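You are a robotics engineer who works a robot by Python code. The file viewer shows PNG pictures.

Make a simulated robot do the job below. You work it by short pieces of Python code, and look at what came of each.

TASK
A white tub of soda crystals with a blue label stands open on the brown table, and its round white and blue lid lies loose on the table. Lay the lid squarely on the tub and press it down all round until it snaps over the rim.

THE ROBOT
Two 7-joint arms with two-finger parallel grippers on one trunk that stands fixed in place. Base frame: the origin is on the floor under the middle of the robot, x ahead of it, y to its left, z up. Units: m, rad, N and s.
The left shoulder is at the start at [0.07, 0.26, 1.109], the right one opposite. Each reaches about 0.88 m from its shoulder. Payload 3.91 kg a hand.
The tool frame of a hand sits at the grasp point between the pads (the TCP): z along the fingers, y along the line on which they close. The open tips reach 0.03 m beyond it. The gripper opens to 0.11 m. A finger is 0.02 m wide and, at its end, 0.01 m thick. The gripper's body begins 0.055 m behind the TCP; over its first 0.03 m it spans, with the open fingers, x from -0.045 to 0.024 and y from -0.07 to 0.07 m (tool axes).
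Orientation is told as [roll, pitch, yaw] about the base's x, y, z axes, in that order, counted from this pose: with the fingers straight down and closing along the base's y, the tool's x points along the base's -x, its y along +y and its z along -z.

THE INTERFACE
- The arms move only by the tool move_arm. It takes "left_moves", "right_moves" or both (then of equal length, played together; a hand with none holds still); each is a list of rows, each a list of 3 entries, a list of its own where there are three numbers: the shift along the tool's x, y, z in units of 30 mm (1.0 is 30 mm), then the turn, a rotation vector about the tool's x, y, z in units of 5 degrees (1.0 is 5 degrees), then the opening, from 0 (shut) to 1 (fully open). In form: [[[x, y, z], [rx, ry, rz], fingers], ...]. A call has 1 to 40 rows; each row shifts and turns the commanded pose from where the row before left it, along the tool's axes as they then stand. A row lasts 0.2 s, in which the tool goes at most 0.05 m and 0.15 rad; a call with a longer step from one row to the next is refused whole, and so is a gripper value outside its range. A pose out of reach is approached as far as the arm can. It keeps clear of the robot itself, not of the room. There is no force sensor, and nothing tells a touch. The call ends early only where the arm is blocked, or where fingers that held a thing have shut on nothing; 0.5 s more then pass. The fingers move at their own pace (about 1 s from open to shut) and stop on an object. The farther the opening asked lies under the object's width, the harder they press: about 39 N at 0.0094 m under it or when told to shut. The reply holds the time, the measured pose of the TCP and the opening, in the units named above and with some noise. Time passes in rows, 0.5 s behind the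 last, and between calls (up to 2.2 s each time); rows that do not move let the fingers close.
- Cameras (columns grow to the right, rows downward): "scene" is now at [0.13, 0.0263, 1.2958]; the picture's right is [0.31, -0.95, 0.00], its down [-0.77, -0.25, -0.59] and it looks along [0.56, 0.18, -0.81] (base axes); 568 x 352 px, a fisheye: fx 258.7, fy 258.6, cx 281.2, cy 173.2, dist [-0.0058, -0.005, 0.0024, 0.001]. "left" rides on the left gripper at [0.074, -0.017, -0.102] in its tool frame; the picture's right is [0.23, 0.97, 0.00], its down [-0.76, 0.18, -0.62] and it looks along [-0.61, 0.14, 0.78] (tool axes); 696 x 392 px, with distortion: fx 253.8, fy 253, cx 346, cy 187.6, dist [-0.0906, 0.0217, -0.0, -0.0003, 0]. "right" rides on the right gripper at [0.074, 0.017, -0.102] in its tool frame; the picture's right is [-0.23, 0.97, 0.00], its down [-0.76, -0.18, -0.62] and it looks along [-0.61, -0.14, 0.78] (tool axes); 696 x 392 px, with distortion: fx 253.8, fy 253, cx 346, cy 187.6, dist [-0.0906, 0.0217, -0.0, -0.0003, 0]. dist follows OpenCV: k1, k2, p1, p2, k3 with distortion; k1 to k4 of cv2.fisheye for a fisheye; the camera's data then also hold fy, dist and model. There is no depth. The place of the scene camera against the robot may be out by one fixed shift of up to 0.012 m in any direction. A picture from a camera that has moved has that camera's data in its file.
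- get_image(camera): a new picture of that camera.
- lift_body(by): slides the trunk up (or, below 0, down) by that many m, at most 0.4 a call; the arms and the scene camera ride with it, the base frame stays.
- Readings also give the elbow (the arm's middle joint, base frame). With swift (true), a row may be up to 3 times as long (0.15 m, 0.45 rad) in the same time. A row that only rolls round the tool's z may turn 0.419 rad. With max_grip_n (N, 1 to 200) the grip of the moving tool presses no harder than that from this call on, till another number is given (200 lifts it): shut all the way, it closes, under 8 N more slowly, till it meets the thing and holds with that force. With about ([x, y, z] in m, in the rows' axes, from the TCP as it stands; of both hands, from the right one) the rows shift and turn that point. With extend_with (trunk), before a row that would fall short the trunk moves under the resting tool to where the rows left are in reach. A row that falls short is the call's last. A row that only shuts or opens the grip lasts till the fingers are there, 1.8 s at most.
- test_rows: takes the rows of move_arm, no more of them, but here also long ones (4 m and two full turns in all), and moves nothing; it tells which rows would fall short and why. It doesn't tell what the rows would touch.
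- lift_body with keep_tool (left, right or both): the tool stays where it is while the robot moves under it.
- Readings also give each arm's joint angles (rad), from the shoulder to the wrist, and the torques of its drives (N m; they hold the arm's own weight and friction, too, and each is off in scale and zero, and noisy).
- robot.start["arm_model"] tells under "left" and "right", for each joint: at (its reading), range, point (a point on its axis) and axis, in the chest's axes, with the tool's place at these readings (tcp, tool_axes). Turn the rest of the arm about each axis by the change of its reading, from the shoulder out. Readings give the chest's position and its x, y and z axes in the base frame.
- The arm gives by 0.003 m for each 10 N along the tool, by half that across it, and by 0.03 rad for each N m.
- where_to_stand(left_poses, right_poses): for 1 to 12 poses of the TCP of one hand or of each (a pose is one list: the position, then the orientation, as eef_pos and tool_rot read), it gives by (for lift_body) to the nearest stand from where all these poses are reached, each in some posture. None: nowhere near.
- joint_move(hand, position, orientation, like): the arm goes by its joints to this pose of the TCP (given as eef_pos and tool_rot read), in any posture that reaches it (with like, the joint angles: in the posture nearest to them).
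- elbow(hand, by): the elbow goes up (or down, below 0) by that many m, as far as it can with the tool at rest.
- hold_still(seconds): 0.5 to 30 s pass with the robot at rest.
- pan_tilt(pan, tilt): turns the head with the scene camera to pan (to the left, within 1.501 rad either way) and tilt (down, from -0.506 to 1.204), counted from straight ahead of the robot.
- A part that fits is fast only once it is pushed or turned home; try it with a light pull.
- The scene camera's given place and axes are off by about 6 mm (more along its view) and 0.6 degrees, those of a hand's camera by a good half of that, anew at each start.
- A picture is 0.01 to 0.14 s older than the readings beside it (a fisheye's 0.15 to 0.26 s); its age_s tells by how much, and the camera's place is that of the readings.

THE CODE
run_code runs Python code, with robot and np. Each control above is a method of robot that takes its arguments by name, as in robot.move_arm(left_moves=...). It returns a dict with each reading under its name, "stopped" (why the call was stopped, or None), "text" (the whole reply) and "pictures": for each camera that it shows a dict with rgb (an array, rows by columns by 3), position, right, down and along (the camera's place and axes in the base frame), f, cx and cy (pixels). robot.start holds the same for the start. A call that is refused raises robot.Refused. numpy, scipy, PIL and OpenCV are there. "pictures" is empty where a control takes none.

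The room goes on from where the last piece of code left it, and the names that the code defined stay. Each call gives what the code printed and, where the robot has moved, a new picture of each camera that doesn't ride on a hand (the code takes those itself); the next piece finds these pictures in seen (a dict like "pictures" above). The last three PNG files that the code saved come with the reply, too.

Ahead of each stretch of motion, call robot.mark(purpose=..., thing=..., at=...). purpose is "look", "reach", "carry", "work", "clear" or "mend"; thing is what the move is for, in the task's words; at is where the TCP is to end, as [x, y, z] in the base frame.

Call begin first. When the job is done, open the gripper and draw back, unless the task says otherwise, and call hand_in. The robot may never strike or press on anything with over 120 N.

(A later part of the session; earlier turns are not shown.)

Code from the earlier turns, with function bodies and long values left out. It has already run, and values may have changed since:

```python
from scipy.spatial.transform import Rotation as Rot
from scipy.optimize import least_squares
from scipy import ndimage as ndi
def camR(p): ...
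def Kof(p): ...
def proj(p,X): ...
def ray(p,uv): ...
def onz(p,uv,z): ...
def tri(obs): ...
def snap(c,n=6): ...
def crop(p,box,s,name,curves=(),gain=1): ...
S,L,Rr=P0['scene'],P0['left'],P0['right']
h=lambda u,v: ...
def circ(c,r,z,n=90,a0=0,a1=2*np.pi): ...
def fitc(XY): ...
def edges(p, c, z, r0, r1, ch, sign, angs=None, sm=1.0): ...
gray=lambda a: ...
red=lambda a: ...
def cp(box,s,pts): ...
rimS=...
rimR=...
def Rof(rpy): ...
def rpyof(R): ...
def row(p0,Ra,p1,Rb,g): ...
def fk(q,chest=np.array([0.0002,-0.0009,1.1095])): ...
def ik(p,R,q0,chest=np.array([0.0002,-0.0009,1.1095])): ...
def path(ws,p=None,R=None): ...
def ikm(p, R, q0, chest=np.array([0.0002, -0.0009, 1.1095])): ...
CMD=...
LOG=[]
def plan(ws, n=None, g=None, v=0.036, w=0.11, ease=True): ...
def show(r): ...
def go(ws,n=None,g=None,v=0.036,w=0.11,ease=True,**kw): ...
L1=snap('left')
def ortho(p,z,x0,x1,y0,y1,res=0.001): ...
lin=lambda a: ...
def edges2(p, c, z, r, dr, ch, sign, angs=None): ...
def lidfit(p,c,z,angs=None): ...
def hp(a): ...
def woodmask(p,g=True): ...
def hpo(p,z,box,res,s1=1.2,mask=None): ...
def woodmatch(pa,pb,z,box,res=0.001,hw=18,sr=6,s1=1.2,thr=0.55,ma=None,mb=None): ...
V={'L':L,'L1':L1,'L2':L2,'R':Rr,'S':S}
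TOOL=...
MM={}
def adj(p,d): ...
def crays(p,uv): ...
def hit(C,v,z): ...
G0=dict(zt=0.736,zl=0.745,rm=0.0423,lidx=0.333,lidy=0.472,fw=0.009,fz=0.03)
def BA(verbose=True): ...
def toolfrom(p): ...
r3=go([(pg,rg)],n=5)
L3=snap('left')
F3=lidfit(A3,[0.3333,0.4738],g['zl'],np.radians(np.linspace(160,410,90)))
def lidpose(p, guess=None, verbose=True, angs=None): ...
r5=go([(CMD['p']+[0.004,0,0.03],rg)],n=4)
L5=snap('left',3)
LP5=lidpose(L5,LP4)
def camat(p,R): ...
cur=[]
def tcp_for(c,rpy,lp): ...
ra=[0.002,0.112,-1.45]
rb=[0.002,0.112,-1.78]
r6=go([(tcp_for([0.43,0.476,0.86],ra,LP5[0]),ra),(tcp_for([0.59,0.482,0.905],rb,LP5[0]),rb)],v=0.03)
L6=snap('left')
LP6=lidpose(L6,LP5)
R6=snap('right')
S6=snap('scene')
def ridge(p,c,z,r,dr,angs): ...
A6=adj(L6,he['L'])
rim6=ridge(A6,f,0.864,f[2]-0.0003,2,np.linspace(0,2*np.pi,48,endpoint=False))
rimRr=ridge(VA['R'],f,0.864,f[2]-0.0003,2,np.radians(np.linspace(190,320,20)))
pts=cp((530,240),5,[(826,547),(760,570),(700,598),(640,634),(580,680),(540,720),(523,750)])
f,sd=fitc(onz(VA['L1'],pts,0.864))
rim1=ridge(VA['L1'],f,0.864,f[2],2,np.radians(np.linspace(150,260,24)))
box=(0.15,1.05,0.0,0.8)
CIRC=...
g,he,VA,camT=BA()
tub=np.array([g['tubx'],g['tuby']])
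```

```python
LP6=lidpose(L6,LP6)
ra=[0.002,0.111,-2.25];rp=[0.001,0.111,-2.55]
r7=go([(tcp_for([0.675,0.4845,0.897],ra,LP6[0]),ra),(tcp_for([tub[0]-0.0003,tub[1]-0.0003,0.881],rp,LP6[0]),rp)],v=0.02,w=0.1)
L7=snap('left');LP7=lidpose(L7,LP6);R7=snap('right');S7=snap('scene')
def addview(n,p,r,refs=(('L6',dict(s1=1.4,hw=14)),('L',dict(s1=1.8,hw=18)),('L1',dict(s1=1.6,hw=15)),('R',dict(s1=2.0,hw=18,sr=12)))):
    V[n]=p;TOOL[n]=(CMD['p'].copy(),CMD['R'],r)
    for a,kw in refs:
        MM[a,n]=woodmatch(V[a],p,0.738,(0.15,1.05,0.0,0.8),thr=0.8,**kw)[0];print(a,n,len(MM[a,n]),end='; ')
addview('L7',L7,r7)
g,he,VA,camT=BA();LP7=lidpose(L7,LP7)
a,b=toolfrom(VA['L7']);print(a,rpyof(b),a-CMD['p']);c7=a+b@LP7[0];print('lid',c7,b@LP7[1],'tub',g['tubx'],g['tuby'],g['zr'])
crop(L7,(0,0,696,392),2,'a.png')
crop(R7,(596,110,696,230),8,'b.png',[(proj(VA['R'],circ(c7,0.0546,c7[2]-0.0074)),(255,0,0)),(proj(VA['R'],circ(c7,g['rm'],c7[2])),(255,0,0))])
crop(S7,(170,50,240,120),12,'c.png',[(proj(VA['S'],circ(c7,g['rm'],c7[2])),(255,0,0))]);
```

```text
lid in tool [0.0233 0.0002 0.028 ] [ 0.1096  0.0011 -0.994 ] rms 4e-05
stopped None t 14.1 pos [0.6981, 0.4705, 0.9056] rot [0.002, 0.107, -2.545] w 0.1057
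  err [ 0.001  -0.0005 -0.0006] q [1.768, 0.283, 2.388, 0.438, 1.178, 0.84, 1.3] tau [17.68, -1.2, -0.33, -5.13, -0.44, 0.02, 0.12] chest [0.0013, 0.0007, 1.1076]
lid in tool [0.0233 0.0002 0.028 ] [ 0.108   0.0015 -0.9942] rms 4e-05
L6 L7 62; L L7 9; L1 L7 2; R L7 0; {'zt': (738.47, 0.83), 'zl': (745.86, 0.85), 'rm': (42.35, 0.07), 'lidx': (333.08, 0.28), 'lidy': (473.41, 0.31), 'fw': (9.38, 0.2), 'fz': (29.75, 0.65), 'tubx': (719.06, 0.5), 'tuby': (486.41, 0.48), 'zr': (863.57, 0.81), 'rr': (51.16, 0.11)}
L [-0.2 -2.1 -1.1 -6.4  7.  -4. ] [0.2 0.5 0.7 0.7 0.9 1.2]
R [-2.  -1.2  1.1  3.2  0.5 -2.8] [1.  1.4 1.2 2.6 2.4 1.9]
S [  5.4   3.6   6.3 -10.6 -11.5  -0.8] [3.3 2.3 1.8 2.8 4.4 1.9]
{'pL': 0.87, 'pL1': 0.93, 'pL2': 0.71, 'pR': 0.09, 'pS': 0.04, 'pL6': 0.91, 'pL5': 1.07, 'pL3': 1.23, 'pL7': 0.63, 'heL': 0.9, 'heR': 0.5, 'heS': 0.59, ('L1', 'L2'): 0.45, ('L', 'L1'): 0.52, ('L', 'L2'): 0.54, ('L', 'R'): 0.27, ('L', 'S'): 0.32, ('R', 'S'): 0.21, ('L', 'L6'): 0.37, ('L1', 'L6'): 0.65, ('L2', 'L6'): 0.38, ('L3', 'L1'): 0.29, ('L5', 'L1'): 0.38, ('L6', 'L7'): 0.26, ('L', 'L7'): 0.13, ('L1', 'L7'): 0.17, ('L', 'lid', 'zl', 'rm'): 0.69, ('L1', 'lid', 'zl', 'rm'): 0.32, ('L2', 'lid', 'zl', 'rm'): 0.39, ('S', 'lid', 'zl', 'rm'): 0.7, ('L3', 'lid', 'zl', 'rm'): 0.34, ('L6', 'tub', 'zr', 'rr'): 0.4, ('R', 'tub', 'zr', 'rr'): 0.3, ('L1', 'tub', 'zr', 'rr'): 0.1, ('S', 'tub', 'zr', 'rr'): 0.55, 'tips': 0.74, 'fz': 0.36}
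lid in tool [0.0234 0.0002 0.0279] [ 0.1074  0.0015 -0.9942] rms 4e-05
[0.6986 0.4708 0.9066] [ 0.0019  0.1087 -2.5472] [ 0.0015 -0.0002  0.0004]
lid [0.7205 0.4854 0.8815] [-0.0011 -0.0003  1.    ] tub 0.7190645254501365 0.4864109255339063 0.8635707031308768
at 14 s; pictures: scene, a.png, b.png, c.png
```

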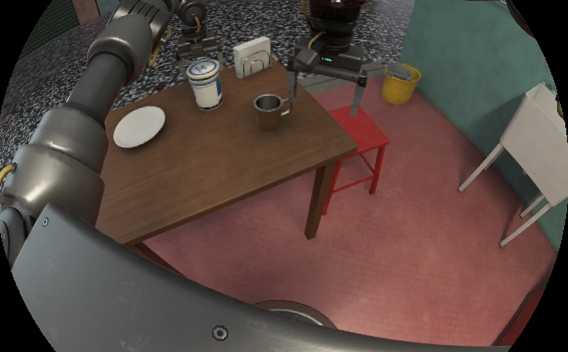

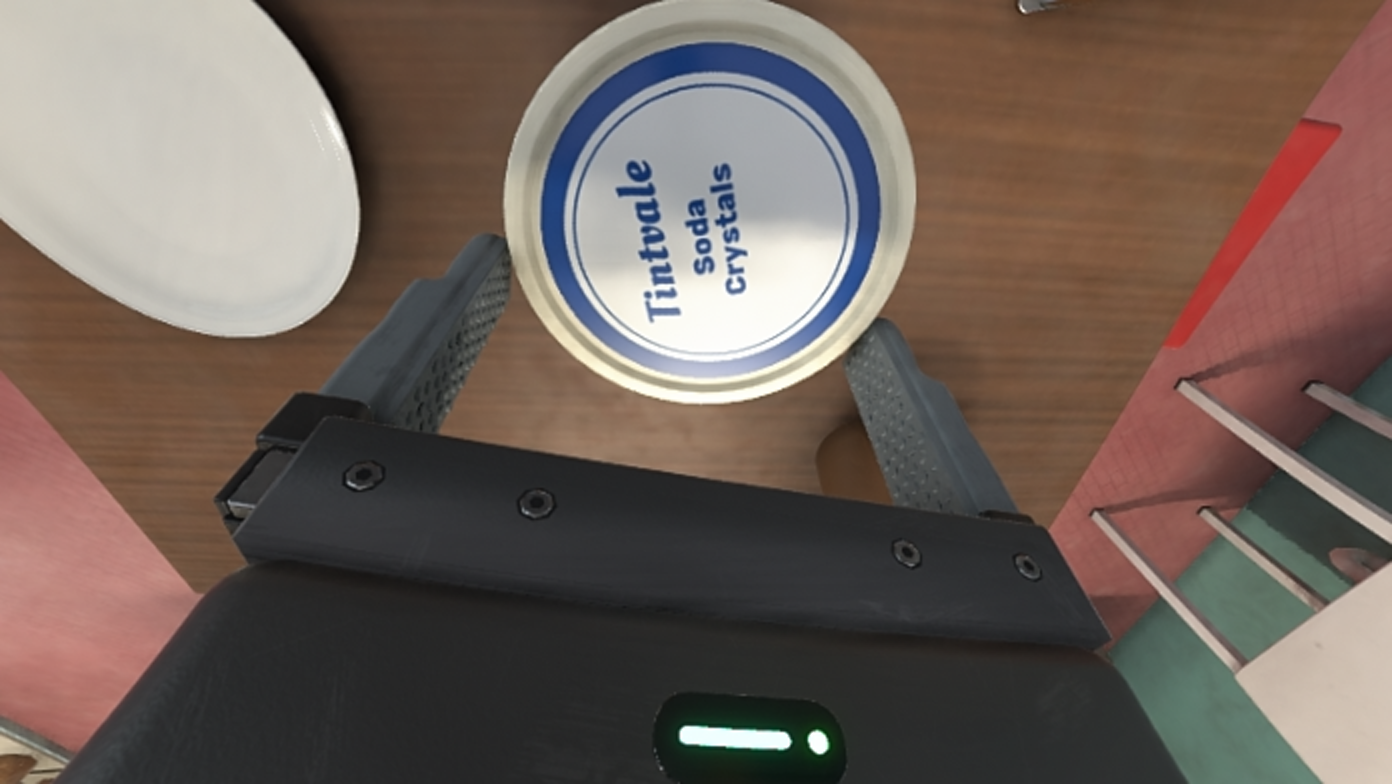

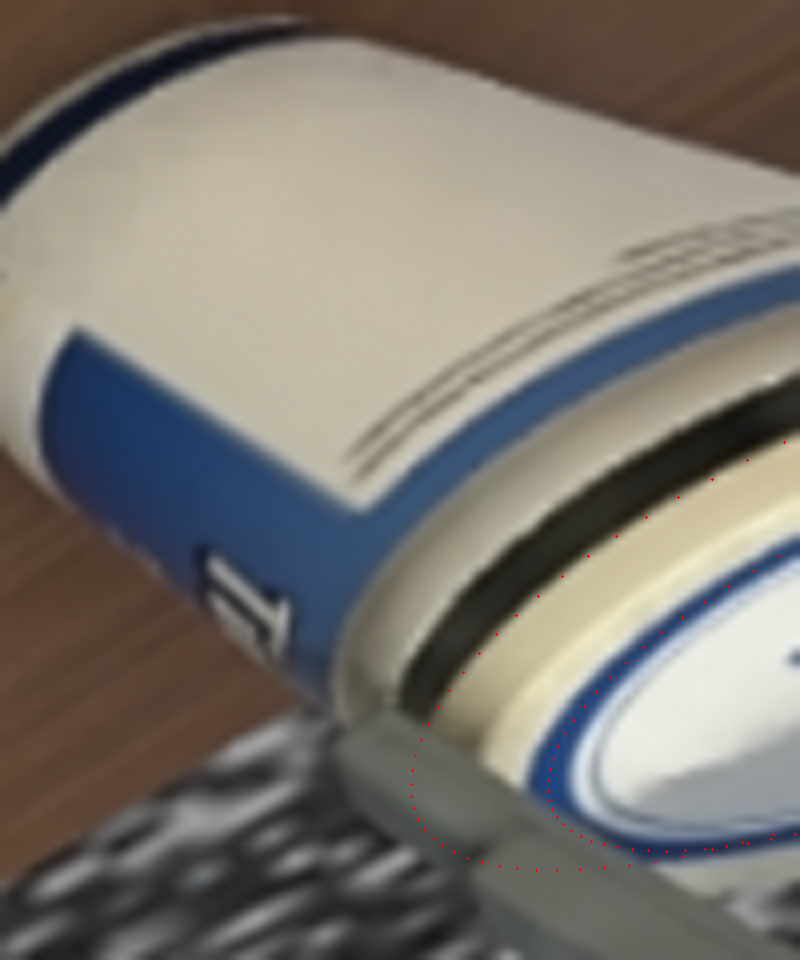

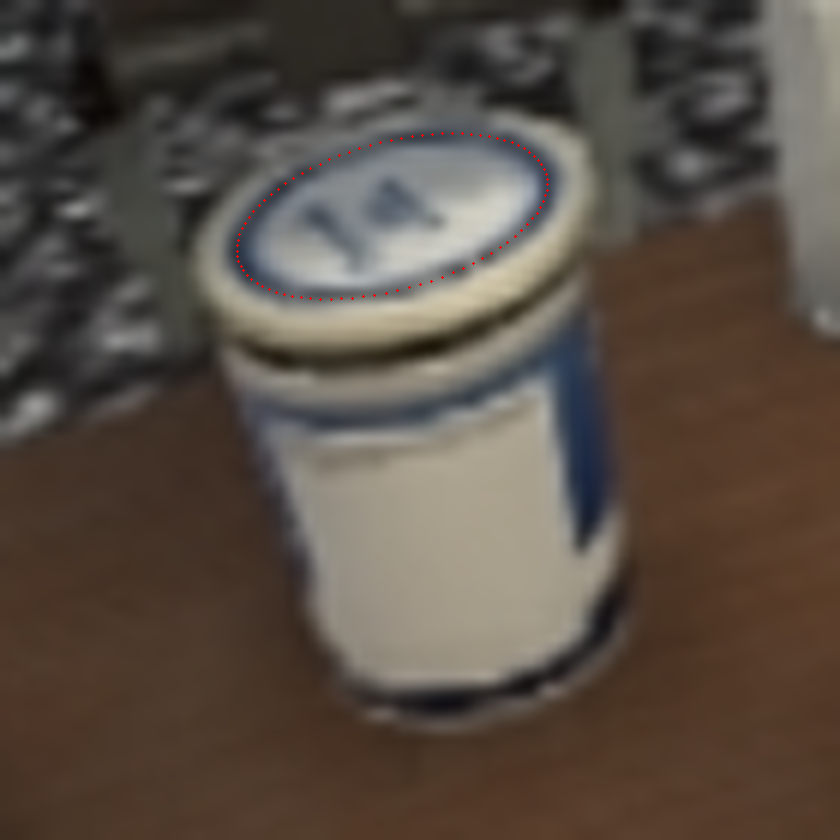

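```python
tub=np.array([g['tubx'],g['tuby']])
r8=go([(CMD['p']+[tub[0]-c7[0],tub[1]-c7[1],-0.0075],rp)],n=3)
def locate(p,ref='L7',verbose=True):
    # camera pose from the table's grain against a reference view
    A=adj(p,he['L']);ms=[]
    for rf in ([ref] if isinstance(ref,str) else ref):
        m=woodmatch(VA[rf],A,g['zt'],(0.3,1.1,0.0,0.85),thr=0.8,s1=1.4,hw=14)[0]
        if len(m): ms.append((onz(VA[rf],m[:,:2],g['zt']),crays(A,m[:,2:4])))
    X=np.vstack([m[0] for m in ms]);v=np.vstack([m[1] for m in ms]);R=camR(A);Gm=np.array([[0.713,0.70],[-0.70/3,0.713/3]])
    def f(d):
        B=hit((A['position']+R@d[:3],R@Rot.from_rotvec(d[3:]).as_matrix()),v,g['zt'])
        r=((X-B)[:,:2]@Gm.T/0.00015).ravel();return np.r_[r/(1+r*r/4)**.25,d/np.r_[[0.001]*3,[0.002]*3]]
    o=least_squares(f,np.zeros(6),x_scale=1e-3)
    if verbose: print('n',len(X),'d',(o.x*1000).round(1),'rms',np.std(o.fun).round(2))
    return adj(A,o.x)
def state(guess):
    p=snap('left',4);A=locate(p);lp=lidpose(p,guess);a,b=toolfrom(A);c=a+b@lp[0]
    print('tcp',a,rpyof(b),'vs cmd',a-CMD['p']);print('lid',c,'off',c[:2]-tub,'n',b@lp[1]);return A,lp,c
A8,LP8,c8=state(LP7)
R8=snap('right');crop(R8,(596,110,696,230),8,'b.png');
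```

```text
stopped None t 14.9 pos [0.698, 0.4731, 0.8973] rot [0.002, 0.107, -2.545] w 0.1057
  err [ 0.0023  0.001  -0.0014] q [1.754, 0.279, 2.365, 0.44, 1.182, 0.812, 1.302] tau [17.88, 0.16, -0.7, -4.86, -0.6, 0.1, 0.04] chest [0.0013, 0.0005, 1.1076]
n 226 d [-0.5 -0.8 -0.6  0.4  1.1 -0.3] rms 0.36
lid in tool [0.0234 0.0002 0.0279] [ 0.1073  0.0015 -0.9942] rms 3e-05
tcp [0.6975 0.4728 0.8987] [ 0.0015  0.1082 -2.5468] vs cmd [ 0.0018  0.0007 -0.    ]
lid [0.7194 0.4873 0.8735] off [0.0003 0.0009] n [-0.0006 -0.0004  1.    ]
at 15 s; pictures: scene, b.png
```

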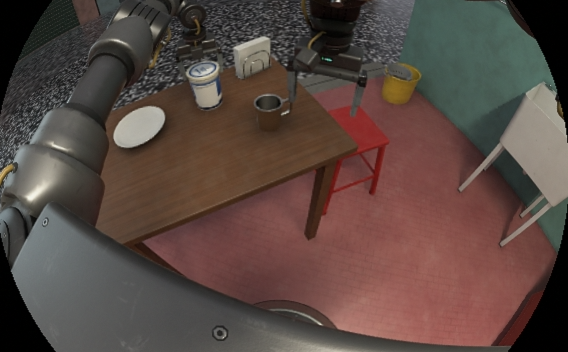

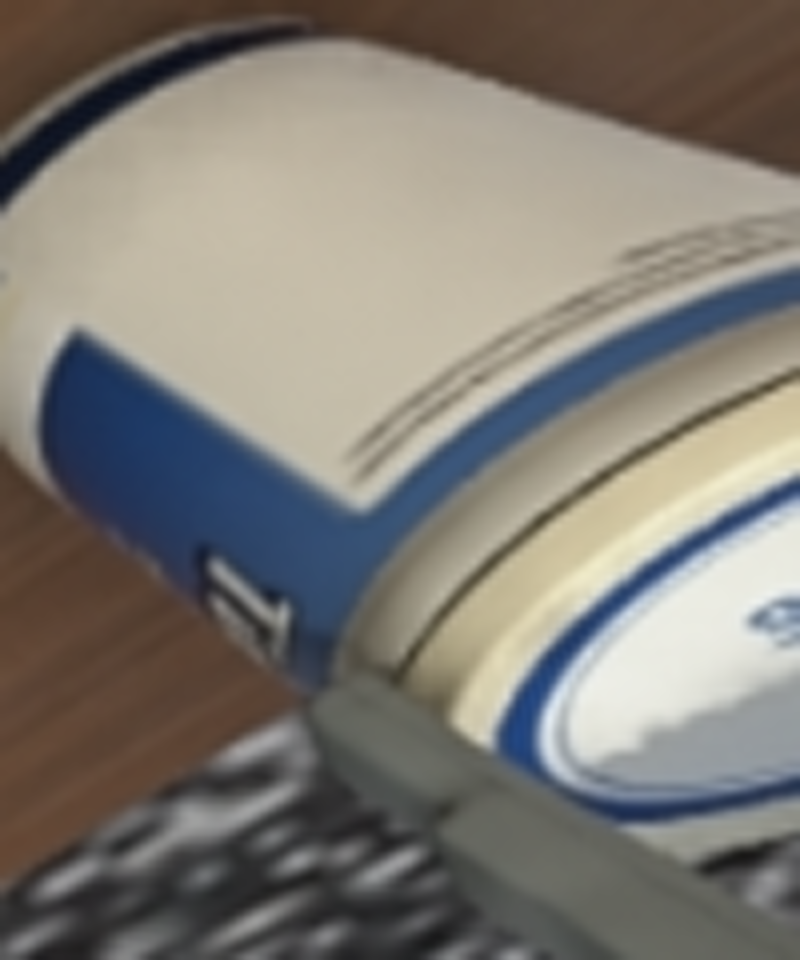

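```python
r9=go([(CMD['p']+[-0.0003,-0.0006,-0.0015],rp),(CMD['p']+[-0.0003,-0.0006,-0.0055],rp)],n=3)
A9,LP9,c9=state(LP8)
R9=snap('right');crop(R9,(596,110,696,230),8,'b.png');
S9=snap('scene');crop(S9,(170,50,240,120),12,'c.png');
```

```text
stopped None t 16.1 pos [0.6967, 0.4723, 0.8922] rot [0.002, 0.107, -2.545] w 0.1057
  err [ 0.0013  0.0008 -0.001 ] q [1.745, 0.271, 2.335, 0.447, 1.19, 0.778, 1.312] tau [17.45, -0.2, -0.22, -6.13, -0.63, 0.14, 0.01] chest [0.0013, 0.0004, 1.1076]
n 217 d [ 1.1 -0.1 -1.   2.9  1.2  0.7] rms 0.39
lid in tool [0.0234 0.0002 0.0279] [ 0.1072  0.0016 -0.9942] rms 4e-05
tcp [0.6969 0.4714 0.8935] [ 0.0008  0.1099 -2.5465] vs cmd [ 0.0015 -0.0001  0.0003]
lid [0.7188 0.4859 0.8684] off [-0.0003 -0.0005] n [-0.0016 -0.002   1.    ]
at 16 s; pictures: scene, b.png, c.png
```

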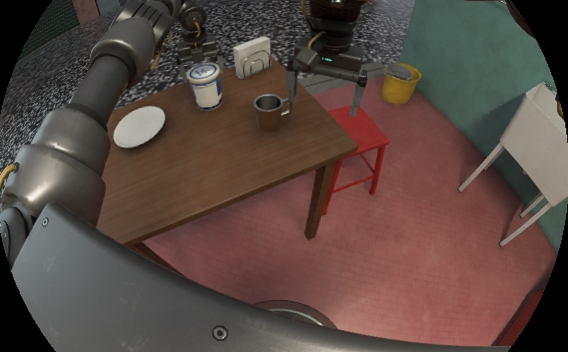

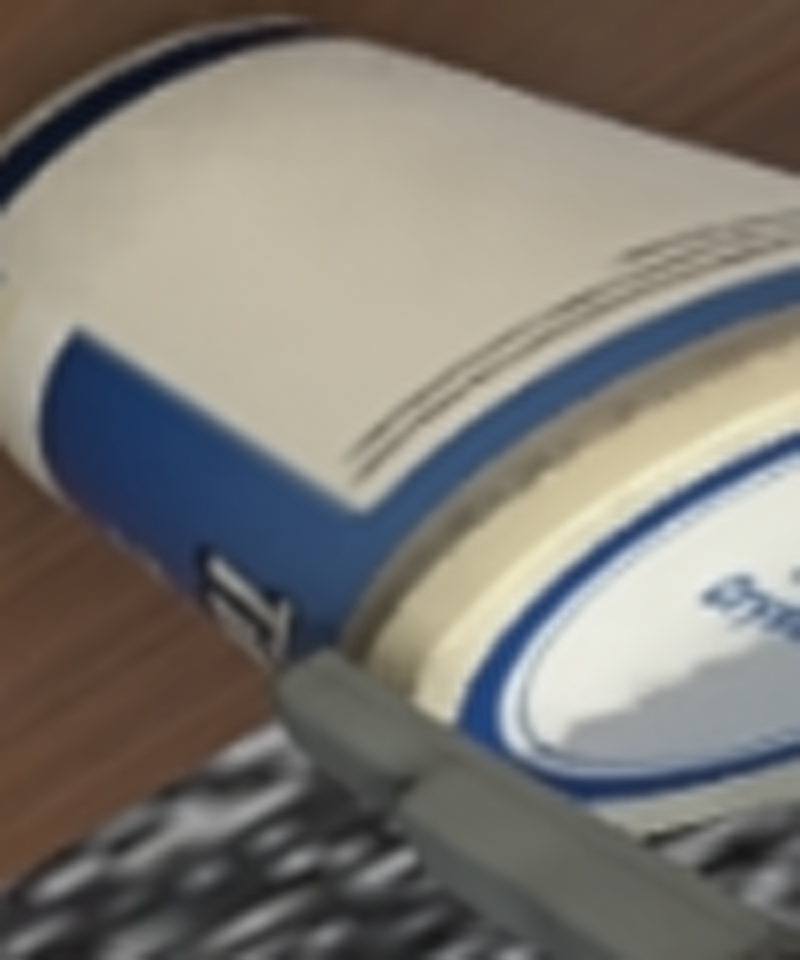

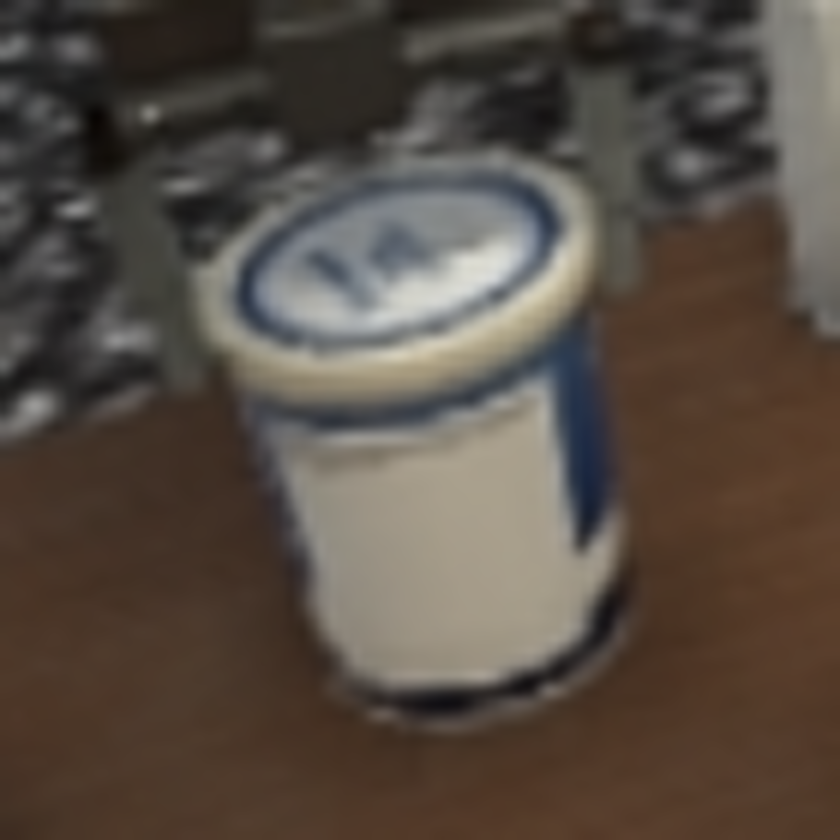

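```python
r10=go([(CMD['p']+[0,0,-0.003],rp)],n=2)
A10,LP10,c10=state(LP9)
R10=snap('right');crop(R10,(596,110,696,230),8,'b.png');
def ringz(p,base,c):
    # lid ring's height in a fixed camera, for a given centre
    q=dict(VA[base]);q['rgb']=p['rgb'];img=gray(lin(p['rgb']));zs=np.arange(0.858,0.886,0.0001)
    out=[]
    for a0,a1 in ([(200,270),(10,60)] if base=='R' else [(180,260),(0,80)]):
        sc=[]
        for z in zs:
            vals=[]
            for r in (g['rm'],g['rm']-0.006,g['rm']+0.006):
                uv=proj(q,circ(c,r,z,40,np.radians(a0),np.radians(a1)));vals.append(ndi.map_coordinates(img,uv[:,::-1].T,order=1,mode='nearest').mean())
            sc.append(vals[0]-(vals[1]+vals[2])/2)
        out.append(round(float(zs[np.argmin(sc)]),4))
    return out
for p,c in [(R7,c7),(R8,c8),(R9,c9),(R10,c10)]: print(c,ringz(p,'R',c))
```

```text
stopped None t 16.7 pos [0.6965, 0.472, 0.8912] rot [0.002, 0.112, -2.546] w 0.1057
  err [0.0011 0.0005 0.001 ] q [1.744, 0.265, 2.318, 0.45, 1.196, 0.757, 1.316] tau [15.89, -0.7, -0.75, -4.24, 0.02, 0.12, 0.12] chest [0.0008, 0.0002, 1.1077]
n 220 d [ 1.  -0.6 -0.  -0.1  1.3  0.8] rms 0.41
lid in tool [0.0234 0.0002 0.0279] [ 0.106   0.0014 -0.9944] rms 3e-05
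tcp [0.6966 0.4716 0.8918] [ 0.0009  0.112  -2.5471] vs cmd [0.0012 0.0001 0.0016]
lid [0.7186 0.4862 0.8667] off [-0.0005 -0.0003] n [-0.0044 -0.0037  1.    ]
[0.7205 0.4854 0.8815] [0.8818, 0.8671]
[0.7194 0.4873 0.8735] [0.8739, 0.8585]
[0.7188 0.4859 0.8684] [0.8688, 0.8687]
[0.7186 0.4862 0.8667] [0.8667, 0.867]
at 17 s; pictures: scene, b.png
```

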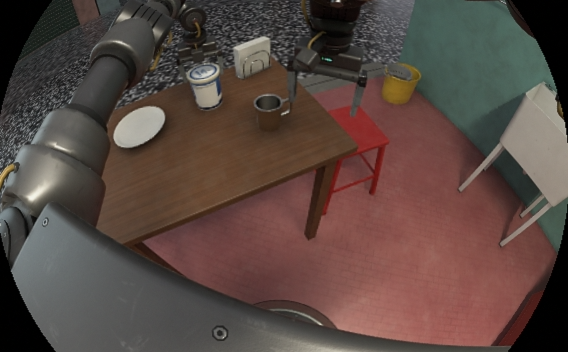

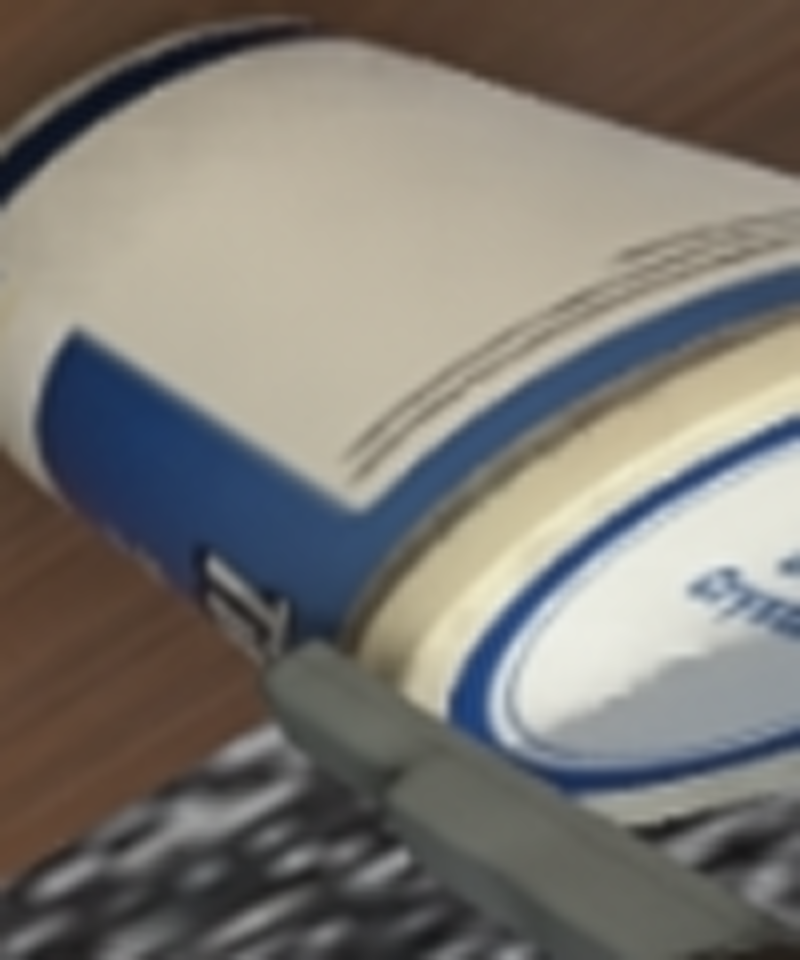

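```python
ED=np.array([-0.0095,0,0.03]);cen=np.array([0.7187,0.4862]);ZT=0.868;BIAS=np.array([0.0012,0.0001,0.0002])
def press_pose(rad,z,rpy):
    hh=-np.array([np.cos(rpy[2]),np.sin(rpy[2])]);return tcp_for(np.r_[cen+rad*hh,z],rpy,ED)-BIAS
rm_=[0.001,0.33,-2.7];rf_=[0.001,0.5,-2.7];rn_=[0.001,0.25,-2.7]
ws=[(press_pose(rad,z,rr),Rof(rr),0.5) for rad,rr in [(0,rm_),(0.04,rf_),(-0.04,rn_)] for z in (0.88,0.845,0.88)]
print(robot.test_rows(left_moves=path(ws,CMD['p'],CMD['R']))['text'])
up=CMD['p']+[0,0,0.017]
robot.mark(purpose='clear',thing='lid',at=[float(x) for x in up])
r=robot.move_arm(left_moves=[[[0,0,0],[0,0,0],1.0]],max_grip_n=200);CMD['g']=1.0;show(r)
pp=press_pose(0,ZT+0.009,rm_)
robot.mark(purpose='reach',thing='lid',at=[float(x) for x in press_pose(0,ZT,rm_)])
r11=go([(up,rp),(pp,rm_)],v=0.008,w=0.06,g=lambda u:1-(1-0.086/0.11)*float(np.clip((u-0.45)/0.35,0,1)))
L11=snap('left',4);A11=locate(L11);a,b=toolfrom(A11);print(a-CMD['p'],rpyof(b),a+b@ED)
crop(L11,(0,0,696,392),2,'a.png')
R11=snap('right');crop(R11,(596,110,696,230),8,'b.png');print(ringz(R11,'R',c10))
```

```text
every row is in reach
stopped None t 17.5 pos [0.6968, 0.4716, 0.8896] rot [0.0, 0.112, -2.546] w 0.1103
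  err [ 0.0014  0.0001 -0.0006] q [1.74, 0.265, 2.313, 0.45, 1.196, 0.752, 1.318] tau [18.46, -0.2, -1.06, -4.96, -0.53, 0.14, 0.13] chest [0.0011, 0.0004, 1.1076]
stopped None t 19.9 pos [0.718, 0.4865, 0.9075] rot [0.002, 0.332, -2.695] w 0.0858
  err [ 0.0012  0.0007 -0.0008] q [1.761, 0.07, 1.918, 0.775, 1.14, 0.243, 1.08] tau [17.99, -0.6, -4.21, -1.77, -1.18, 0.0, 0.08] chest [0.0014, 0.0007, 1.1065]
n 173 d [ 0.4  0.4 -0.9 -1.6  2.  -0.6] rms 0.36
[ 0.0005 -0.0003 -0.0009] [ 0.0052  0.3321 -2.6963] [0.7181 0.4857 0.8759]
[0.8671, 0.8674]
at 20 s; pictures: scene, a.png, b.png
```

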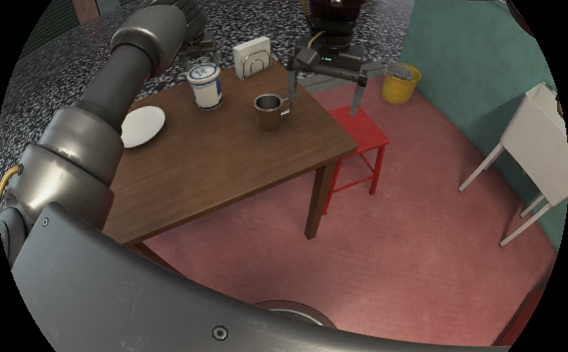

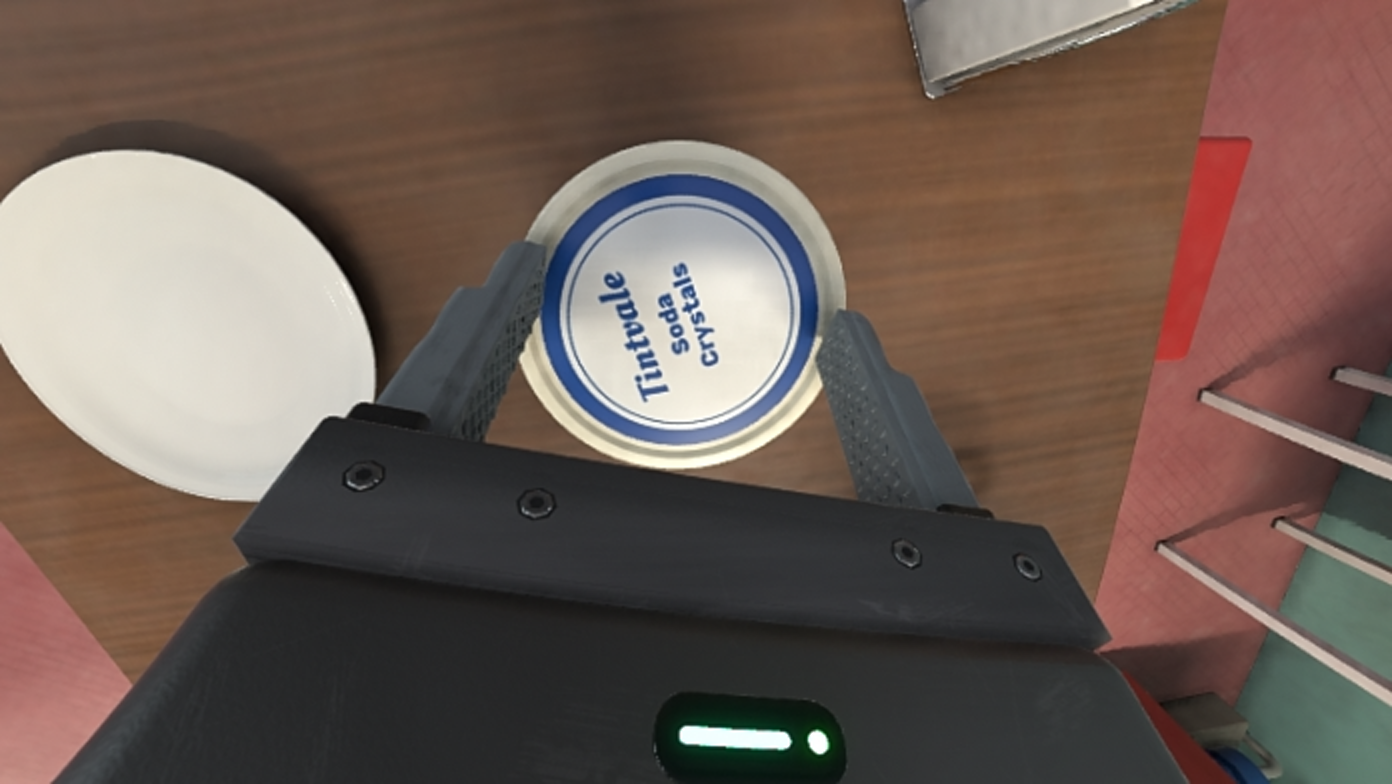

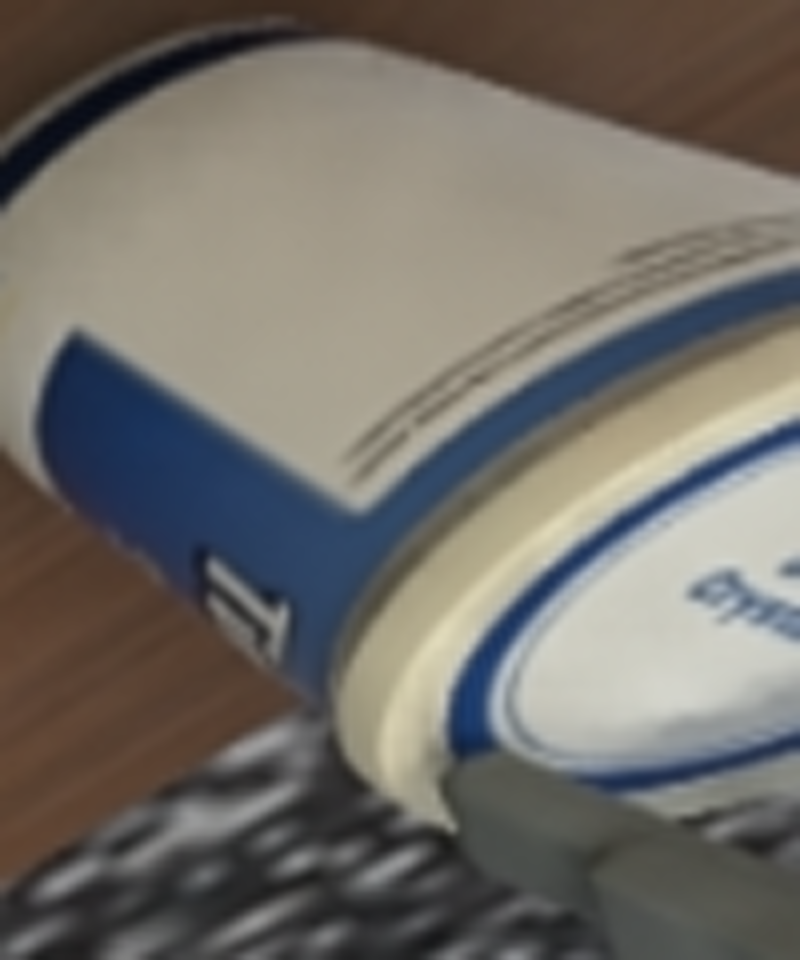

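```python
def force(r,r0):
    q=np.array(r['left_joint angles']);p,R,pts,axs=fk(q);e=p+R@ED
    J=np.cross(axs,e-pts);dt=np.array(r['left_joint torques'])-r0['left_joint torques']
    W=1/np.array([1,1,.6,.6,.25,.1,.1]);return np.linalg.lstsq(J*W[:,None],dt*W,rcond=None)[0]
def shift(pa,pb,box):
    x0,y0,x1,y1=box;f=lambda p:(lambda l:(ndi.gaussian_filter(l,0.7)-ndi.gaussian_filter(l,3)))(np.log(p['rgb'].mean(2)+5))
    a,b=f(pa),f(pb);Y,X=np.mgrid[y0:y1,x0:x1]
    o=least_squares(lambda d:(ndi.map_coordinates(b,[Y+d[1],X+d[0]],order=3)*d[2]-a[Y,X]).ravel(),[0.01,0.01,1],diff_step=1e-3);return o.x[:2].round(2)
def lidworld(p):
    A=locate(p,verbose=False);a,b=toolfrom(A);gs=(b.T@(np.r_[cen,0.8665]-a),b.T@[0,0,1])
    lp=lidpose(p,gs,False);print('edge',a+b@ED,'rpy',rpyof(b),'lid',a+b@lp[0],'n',b@lp[1]);return A
def check(r,r0):
    print('F',force(r,r0).round(1));Rn=snap('right',4);Ln=snap('left',4)
    print('ring z',ringz(Rn,'R',c10),'tub px',shift(R11,Rn,(603,148,643,178)),'table px',shift(R11,Rn,(298,130,340,182)),'lid px',shift(R11,Rn,(660,164,690,185)))
    lidworld(Ln);crop(Rn,(596,110,696,230),8,'b.png');crop(Ln,(0,0,696,392),2,'a.png');return Rn,Ln
lidworld(L11)
tgt=CMD['p']+[0.0004,0.0003,-0.008-0.006]
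robot.mark(purpose='work',thing='lid',at=[float(x) for x in press_pose(0,ZT-0.002,rm_)])
r12=go([(tgt,rm_)],n=6)
R12,L12=check(r12,r11)
```

```text
edge [0.7181 0.4857 0.8759] rpy [ 0.0052  0.3321 -2.6963] lid [0.7187 0.4861 0.8666] n [ 0.0029 -0.0024  1.    ]
stopped None t 21.2 pos [0.7174, 0.4871, 0.9011] rot [0.001, 0.339, -2.697] w 0.0858
  err [0.0002 0.001  0.0068] q [1.747, 0.07, 1.918, 0.773, 1.126, 0.234, 1.08] tau [11.64, -0.7, -1.83, -0.26, 0.38, 0.27, 0.04] chest [-0.0009, -0.0006, 1.108]
F [-1.8 -2.2 -9.4]
ring z [0.8664, 0.8665] tub px [-0.34 -0.21] table px [0.33 0.06] lid px [-0.64 -0.33]
edge [0.7184 0.486  0.8704] rpy [ 0.0014  0.3391 -2.6969] lid [0.7185 0.4861 0.8666] n [ 0.0035 -0.002   1.    ]
at 21 s; pictures: scene, b.png, a.png
```

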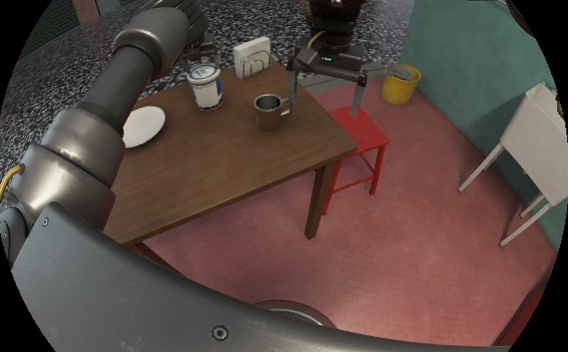

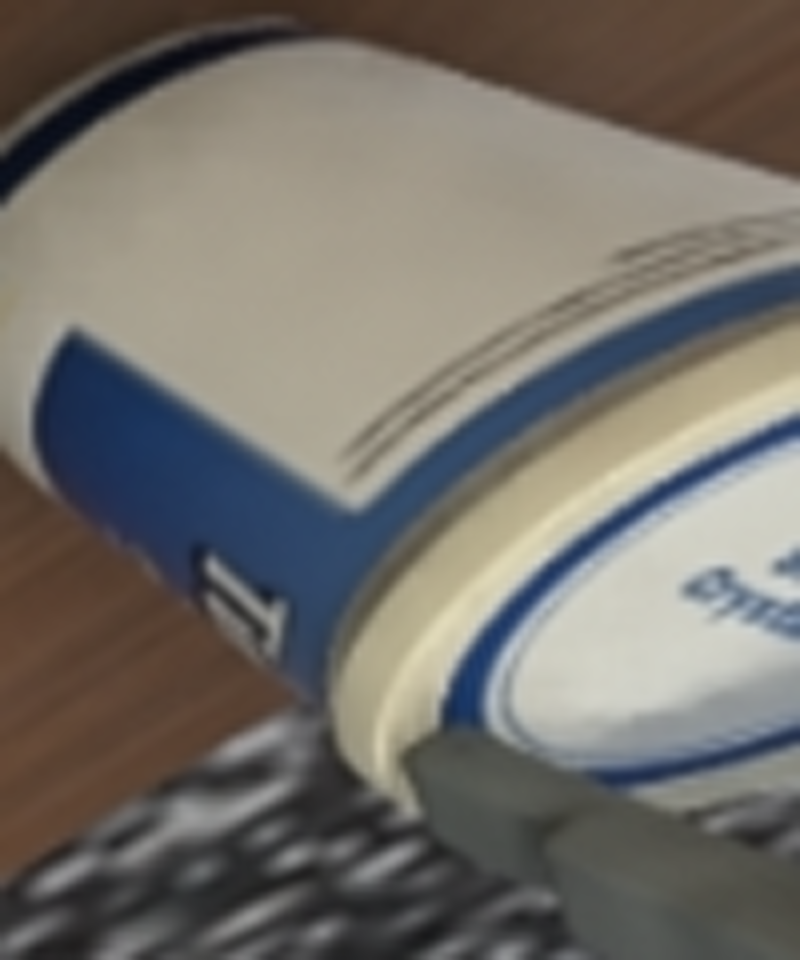

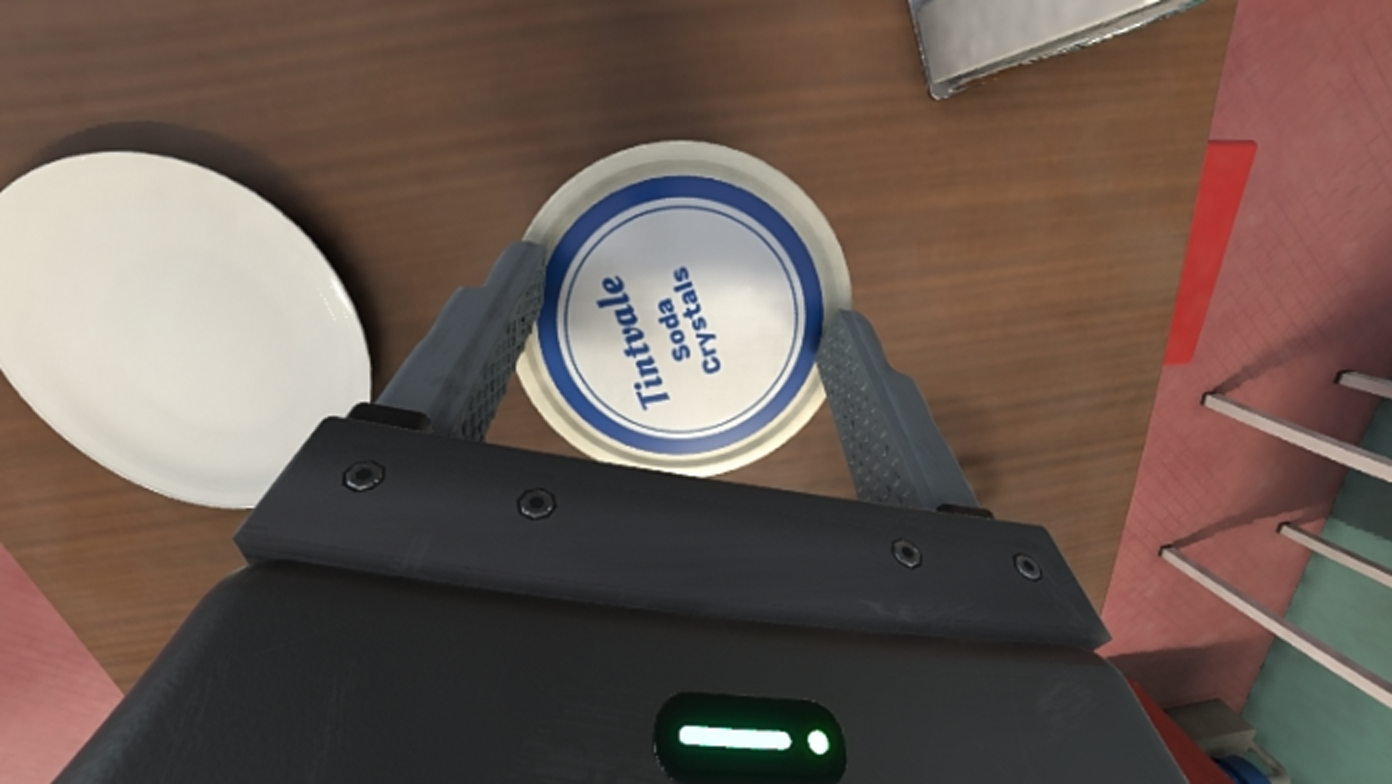

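```python
r13=go([(CMD['p']+[0,0,-0.016],rm_)],n=6)
R13,L13=check(r13,r11)
```

```text
stopped None t 22.7 pos [0.7179, 0.4863, 0.9013] rot [0.0, 0.358, -2.699] w 0.0858
  err [0.0007 0.0002 0.023 ] q [1.74, 0.063, 1.913, 0.787, 1.107, 0.211, 1.073] tau [-1.03, -0.44, 3.93, 3.32, 3.99, 0.85, 0.04] chest [-0.0039, -0.0028, 1.1084]
F [ -5.8  -7.6 -28.8]
ring z [0.8648, 0.8646] tub px [-1.58 -0.08] table px [1.21 0.25] lid px [-3.13 -0.25]
edge [0.7184 0.4858 0.87  ] rpy [-0.0002  0.3591 -2.698 ] lid [0.7186 0.4859 0.8665] n [ 0.0027 -0.0041  1.    ]
at 23 s; pictures: scene, b.png, a.png
```

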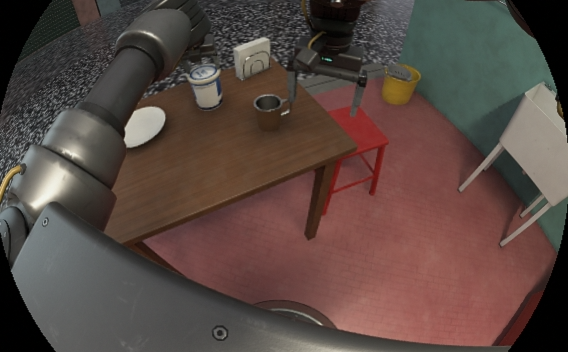

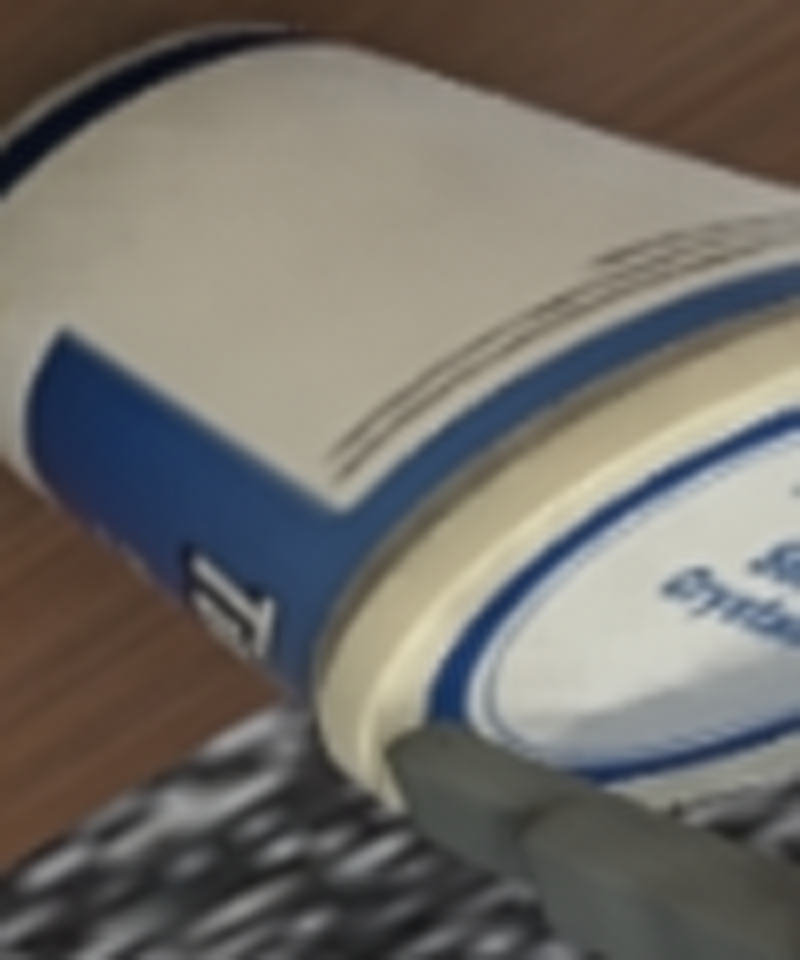

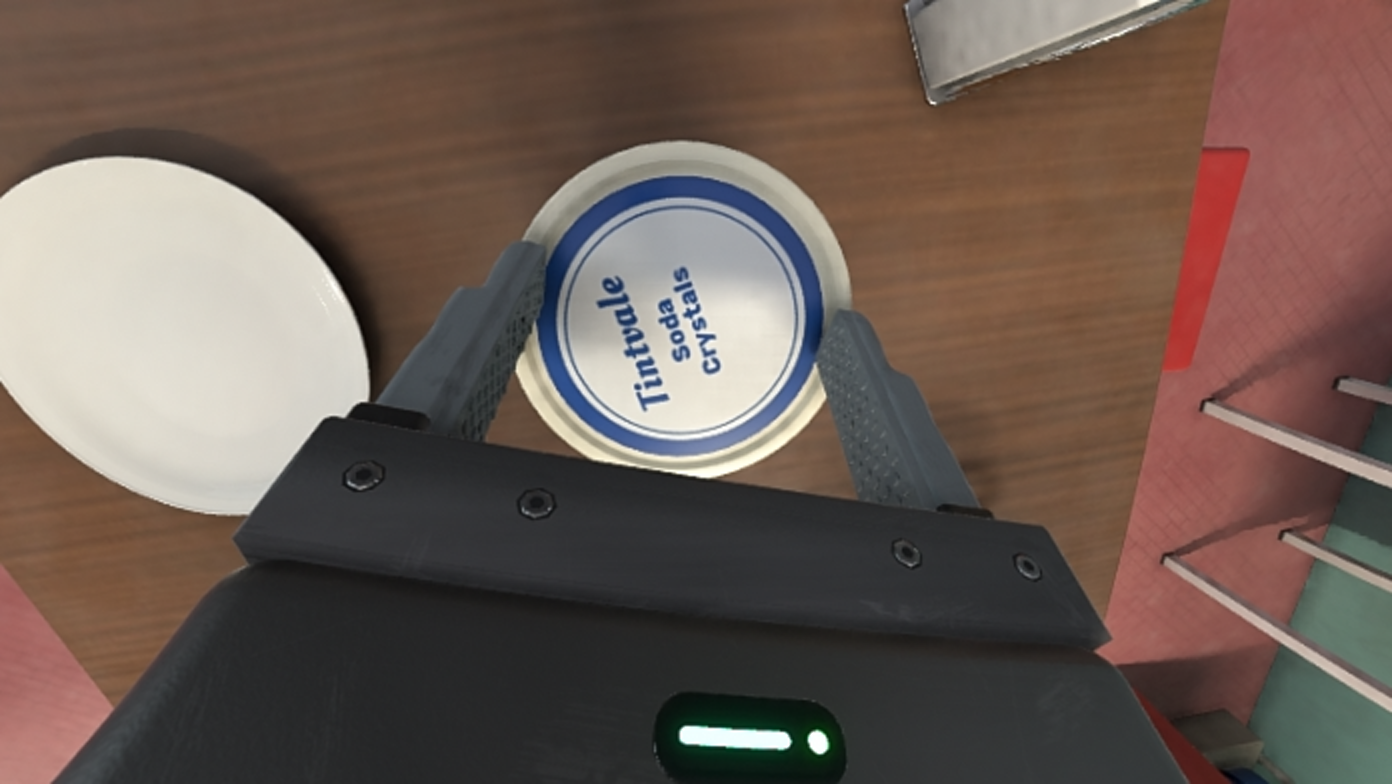

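```python
out=np.array([np.cos(0.6),np.sin(0.6),0])
r14=go([(CMD['p']+[0,0,-0.013]+0.003*out,rm_)],n=5)
R14,L14=check(r14,r11)
```

```text
stopped None t 24.0 pos [0.7178, 0.4862, 0.9011] rot [0.0, 0.367, -2.699] w 0.0858
  err [-0.0019 -0.0016  0.0358] q [1.731, 0.07, 1.916, 0.773, 1.098, 0.211, 1.079] tau [-9.21, 0.35, 7.8, 6.38, 5.13, 1.11, -0.01] chest [-0.0078, -0.0035, 1.1078]
F [ -5.1  -7.8 -43.6]
ring z [0.863, 0.8626] tub px [-2.78 -0.19] table px [2.13 0.36] lid px [0.71 0.15]
edge [0.7185 0.4858 0.8698] rpy [-0.0003  0.3669 -2.698 ] lid [0.7187 0.486  0.8664] n [ 0.0048 -0.0031  1.    ]
at 24 s; pictures: scene, b.png, a.png
```

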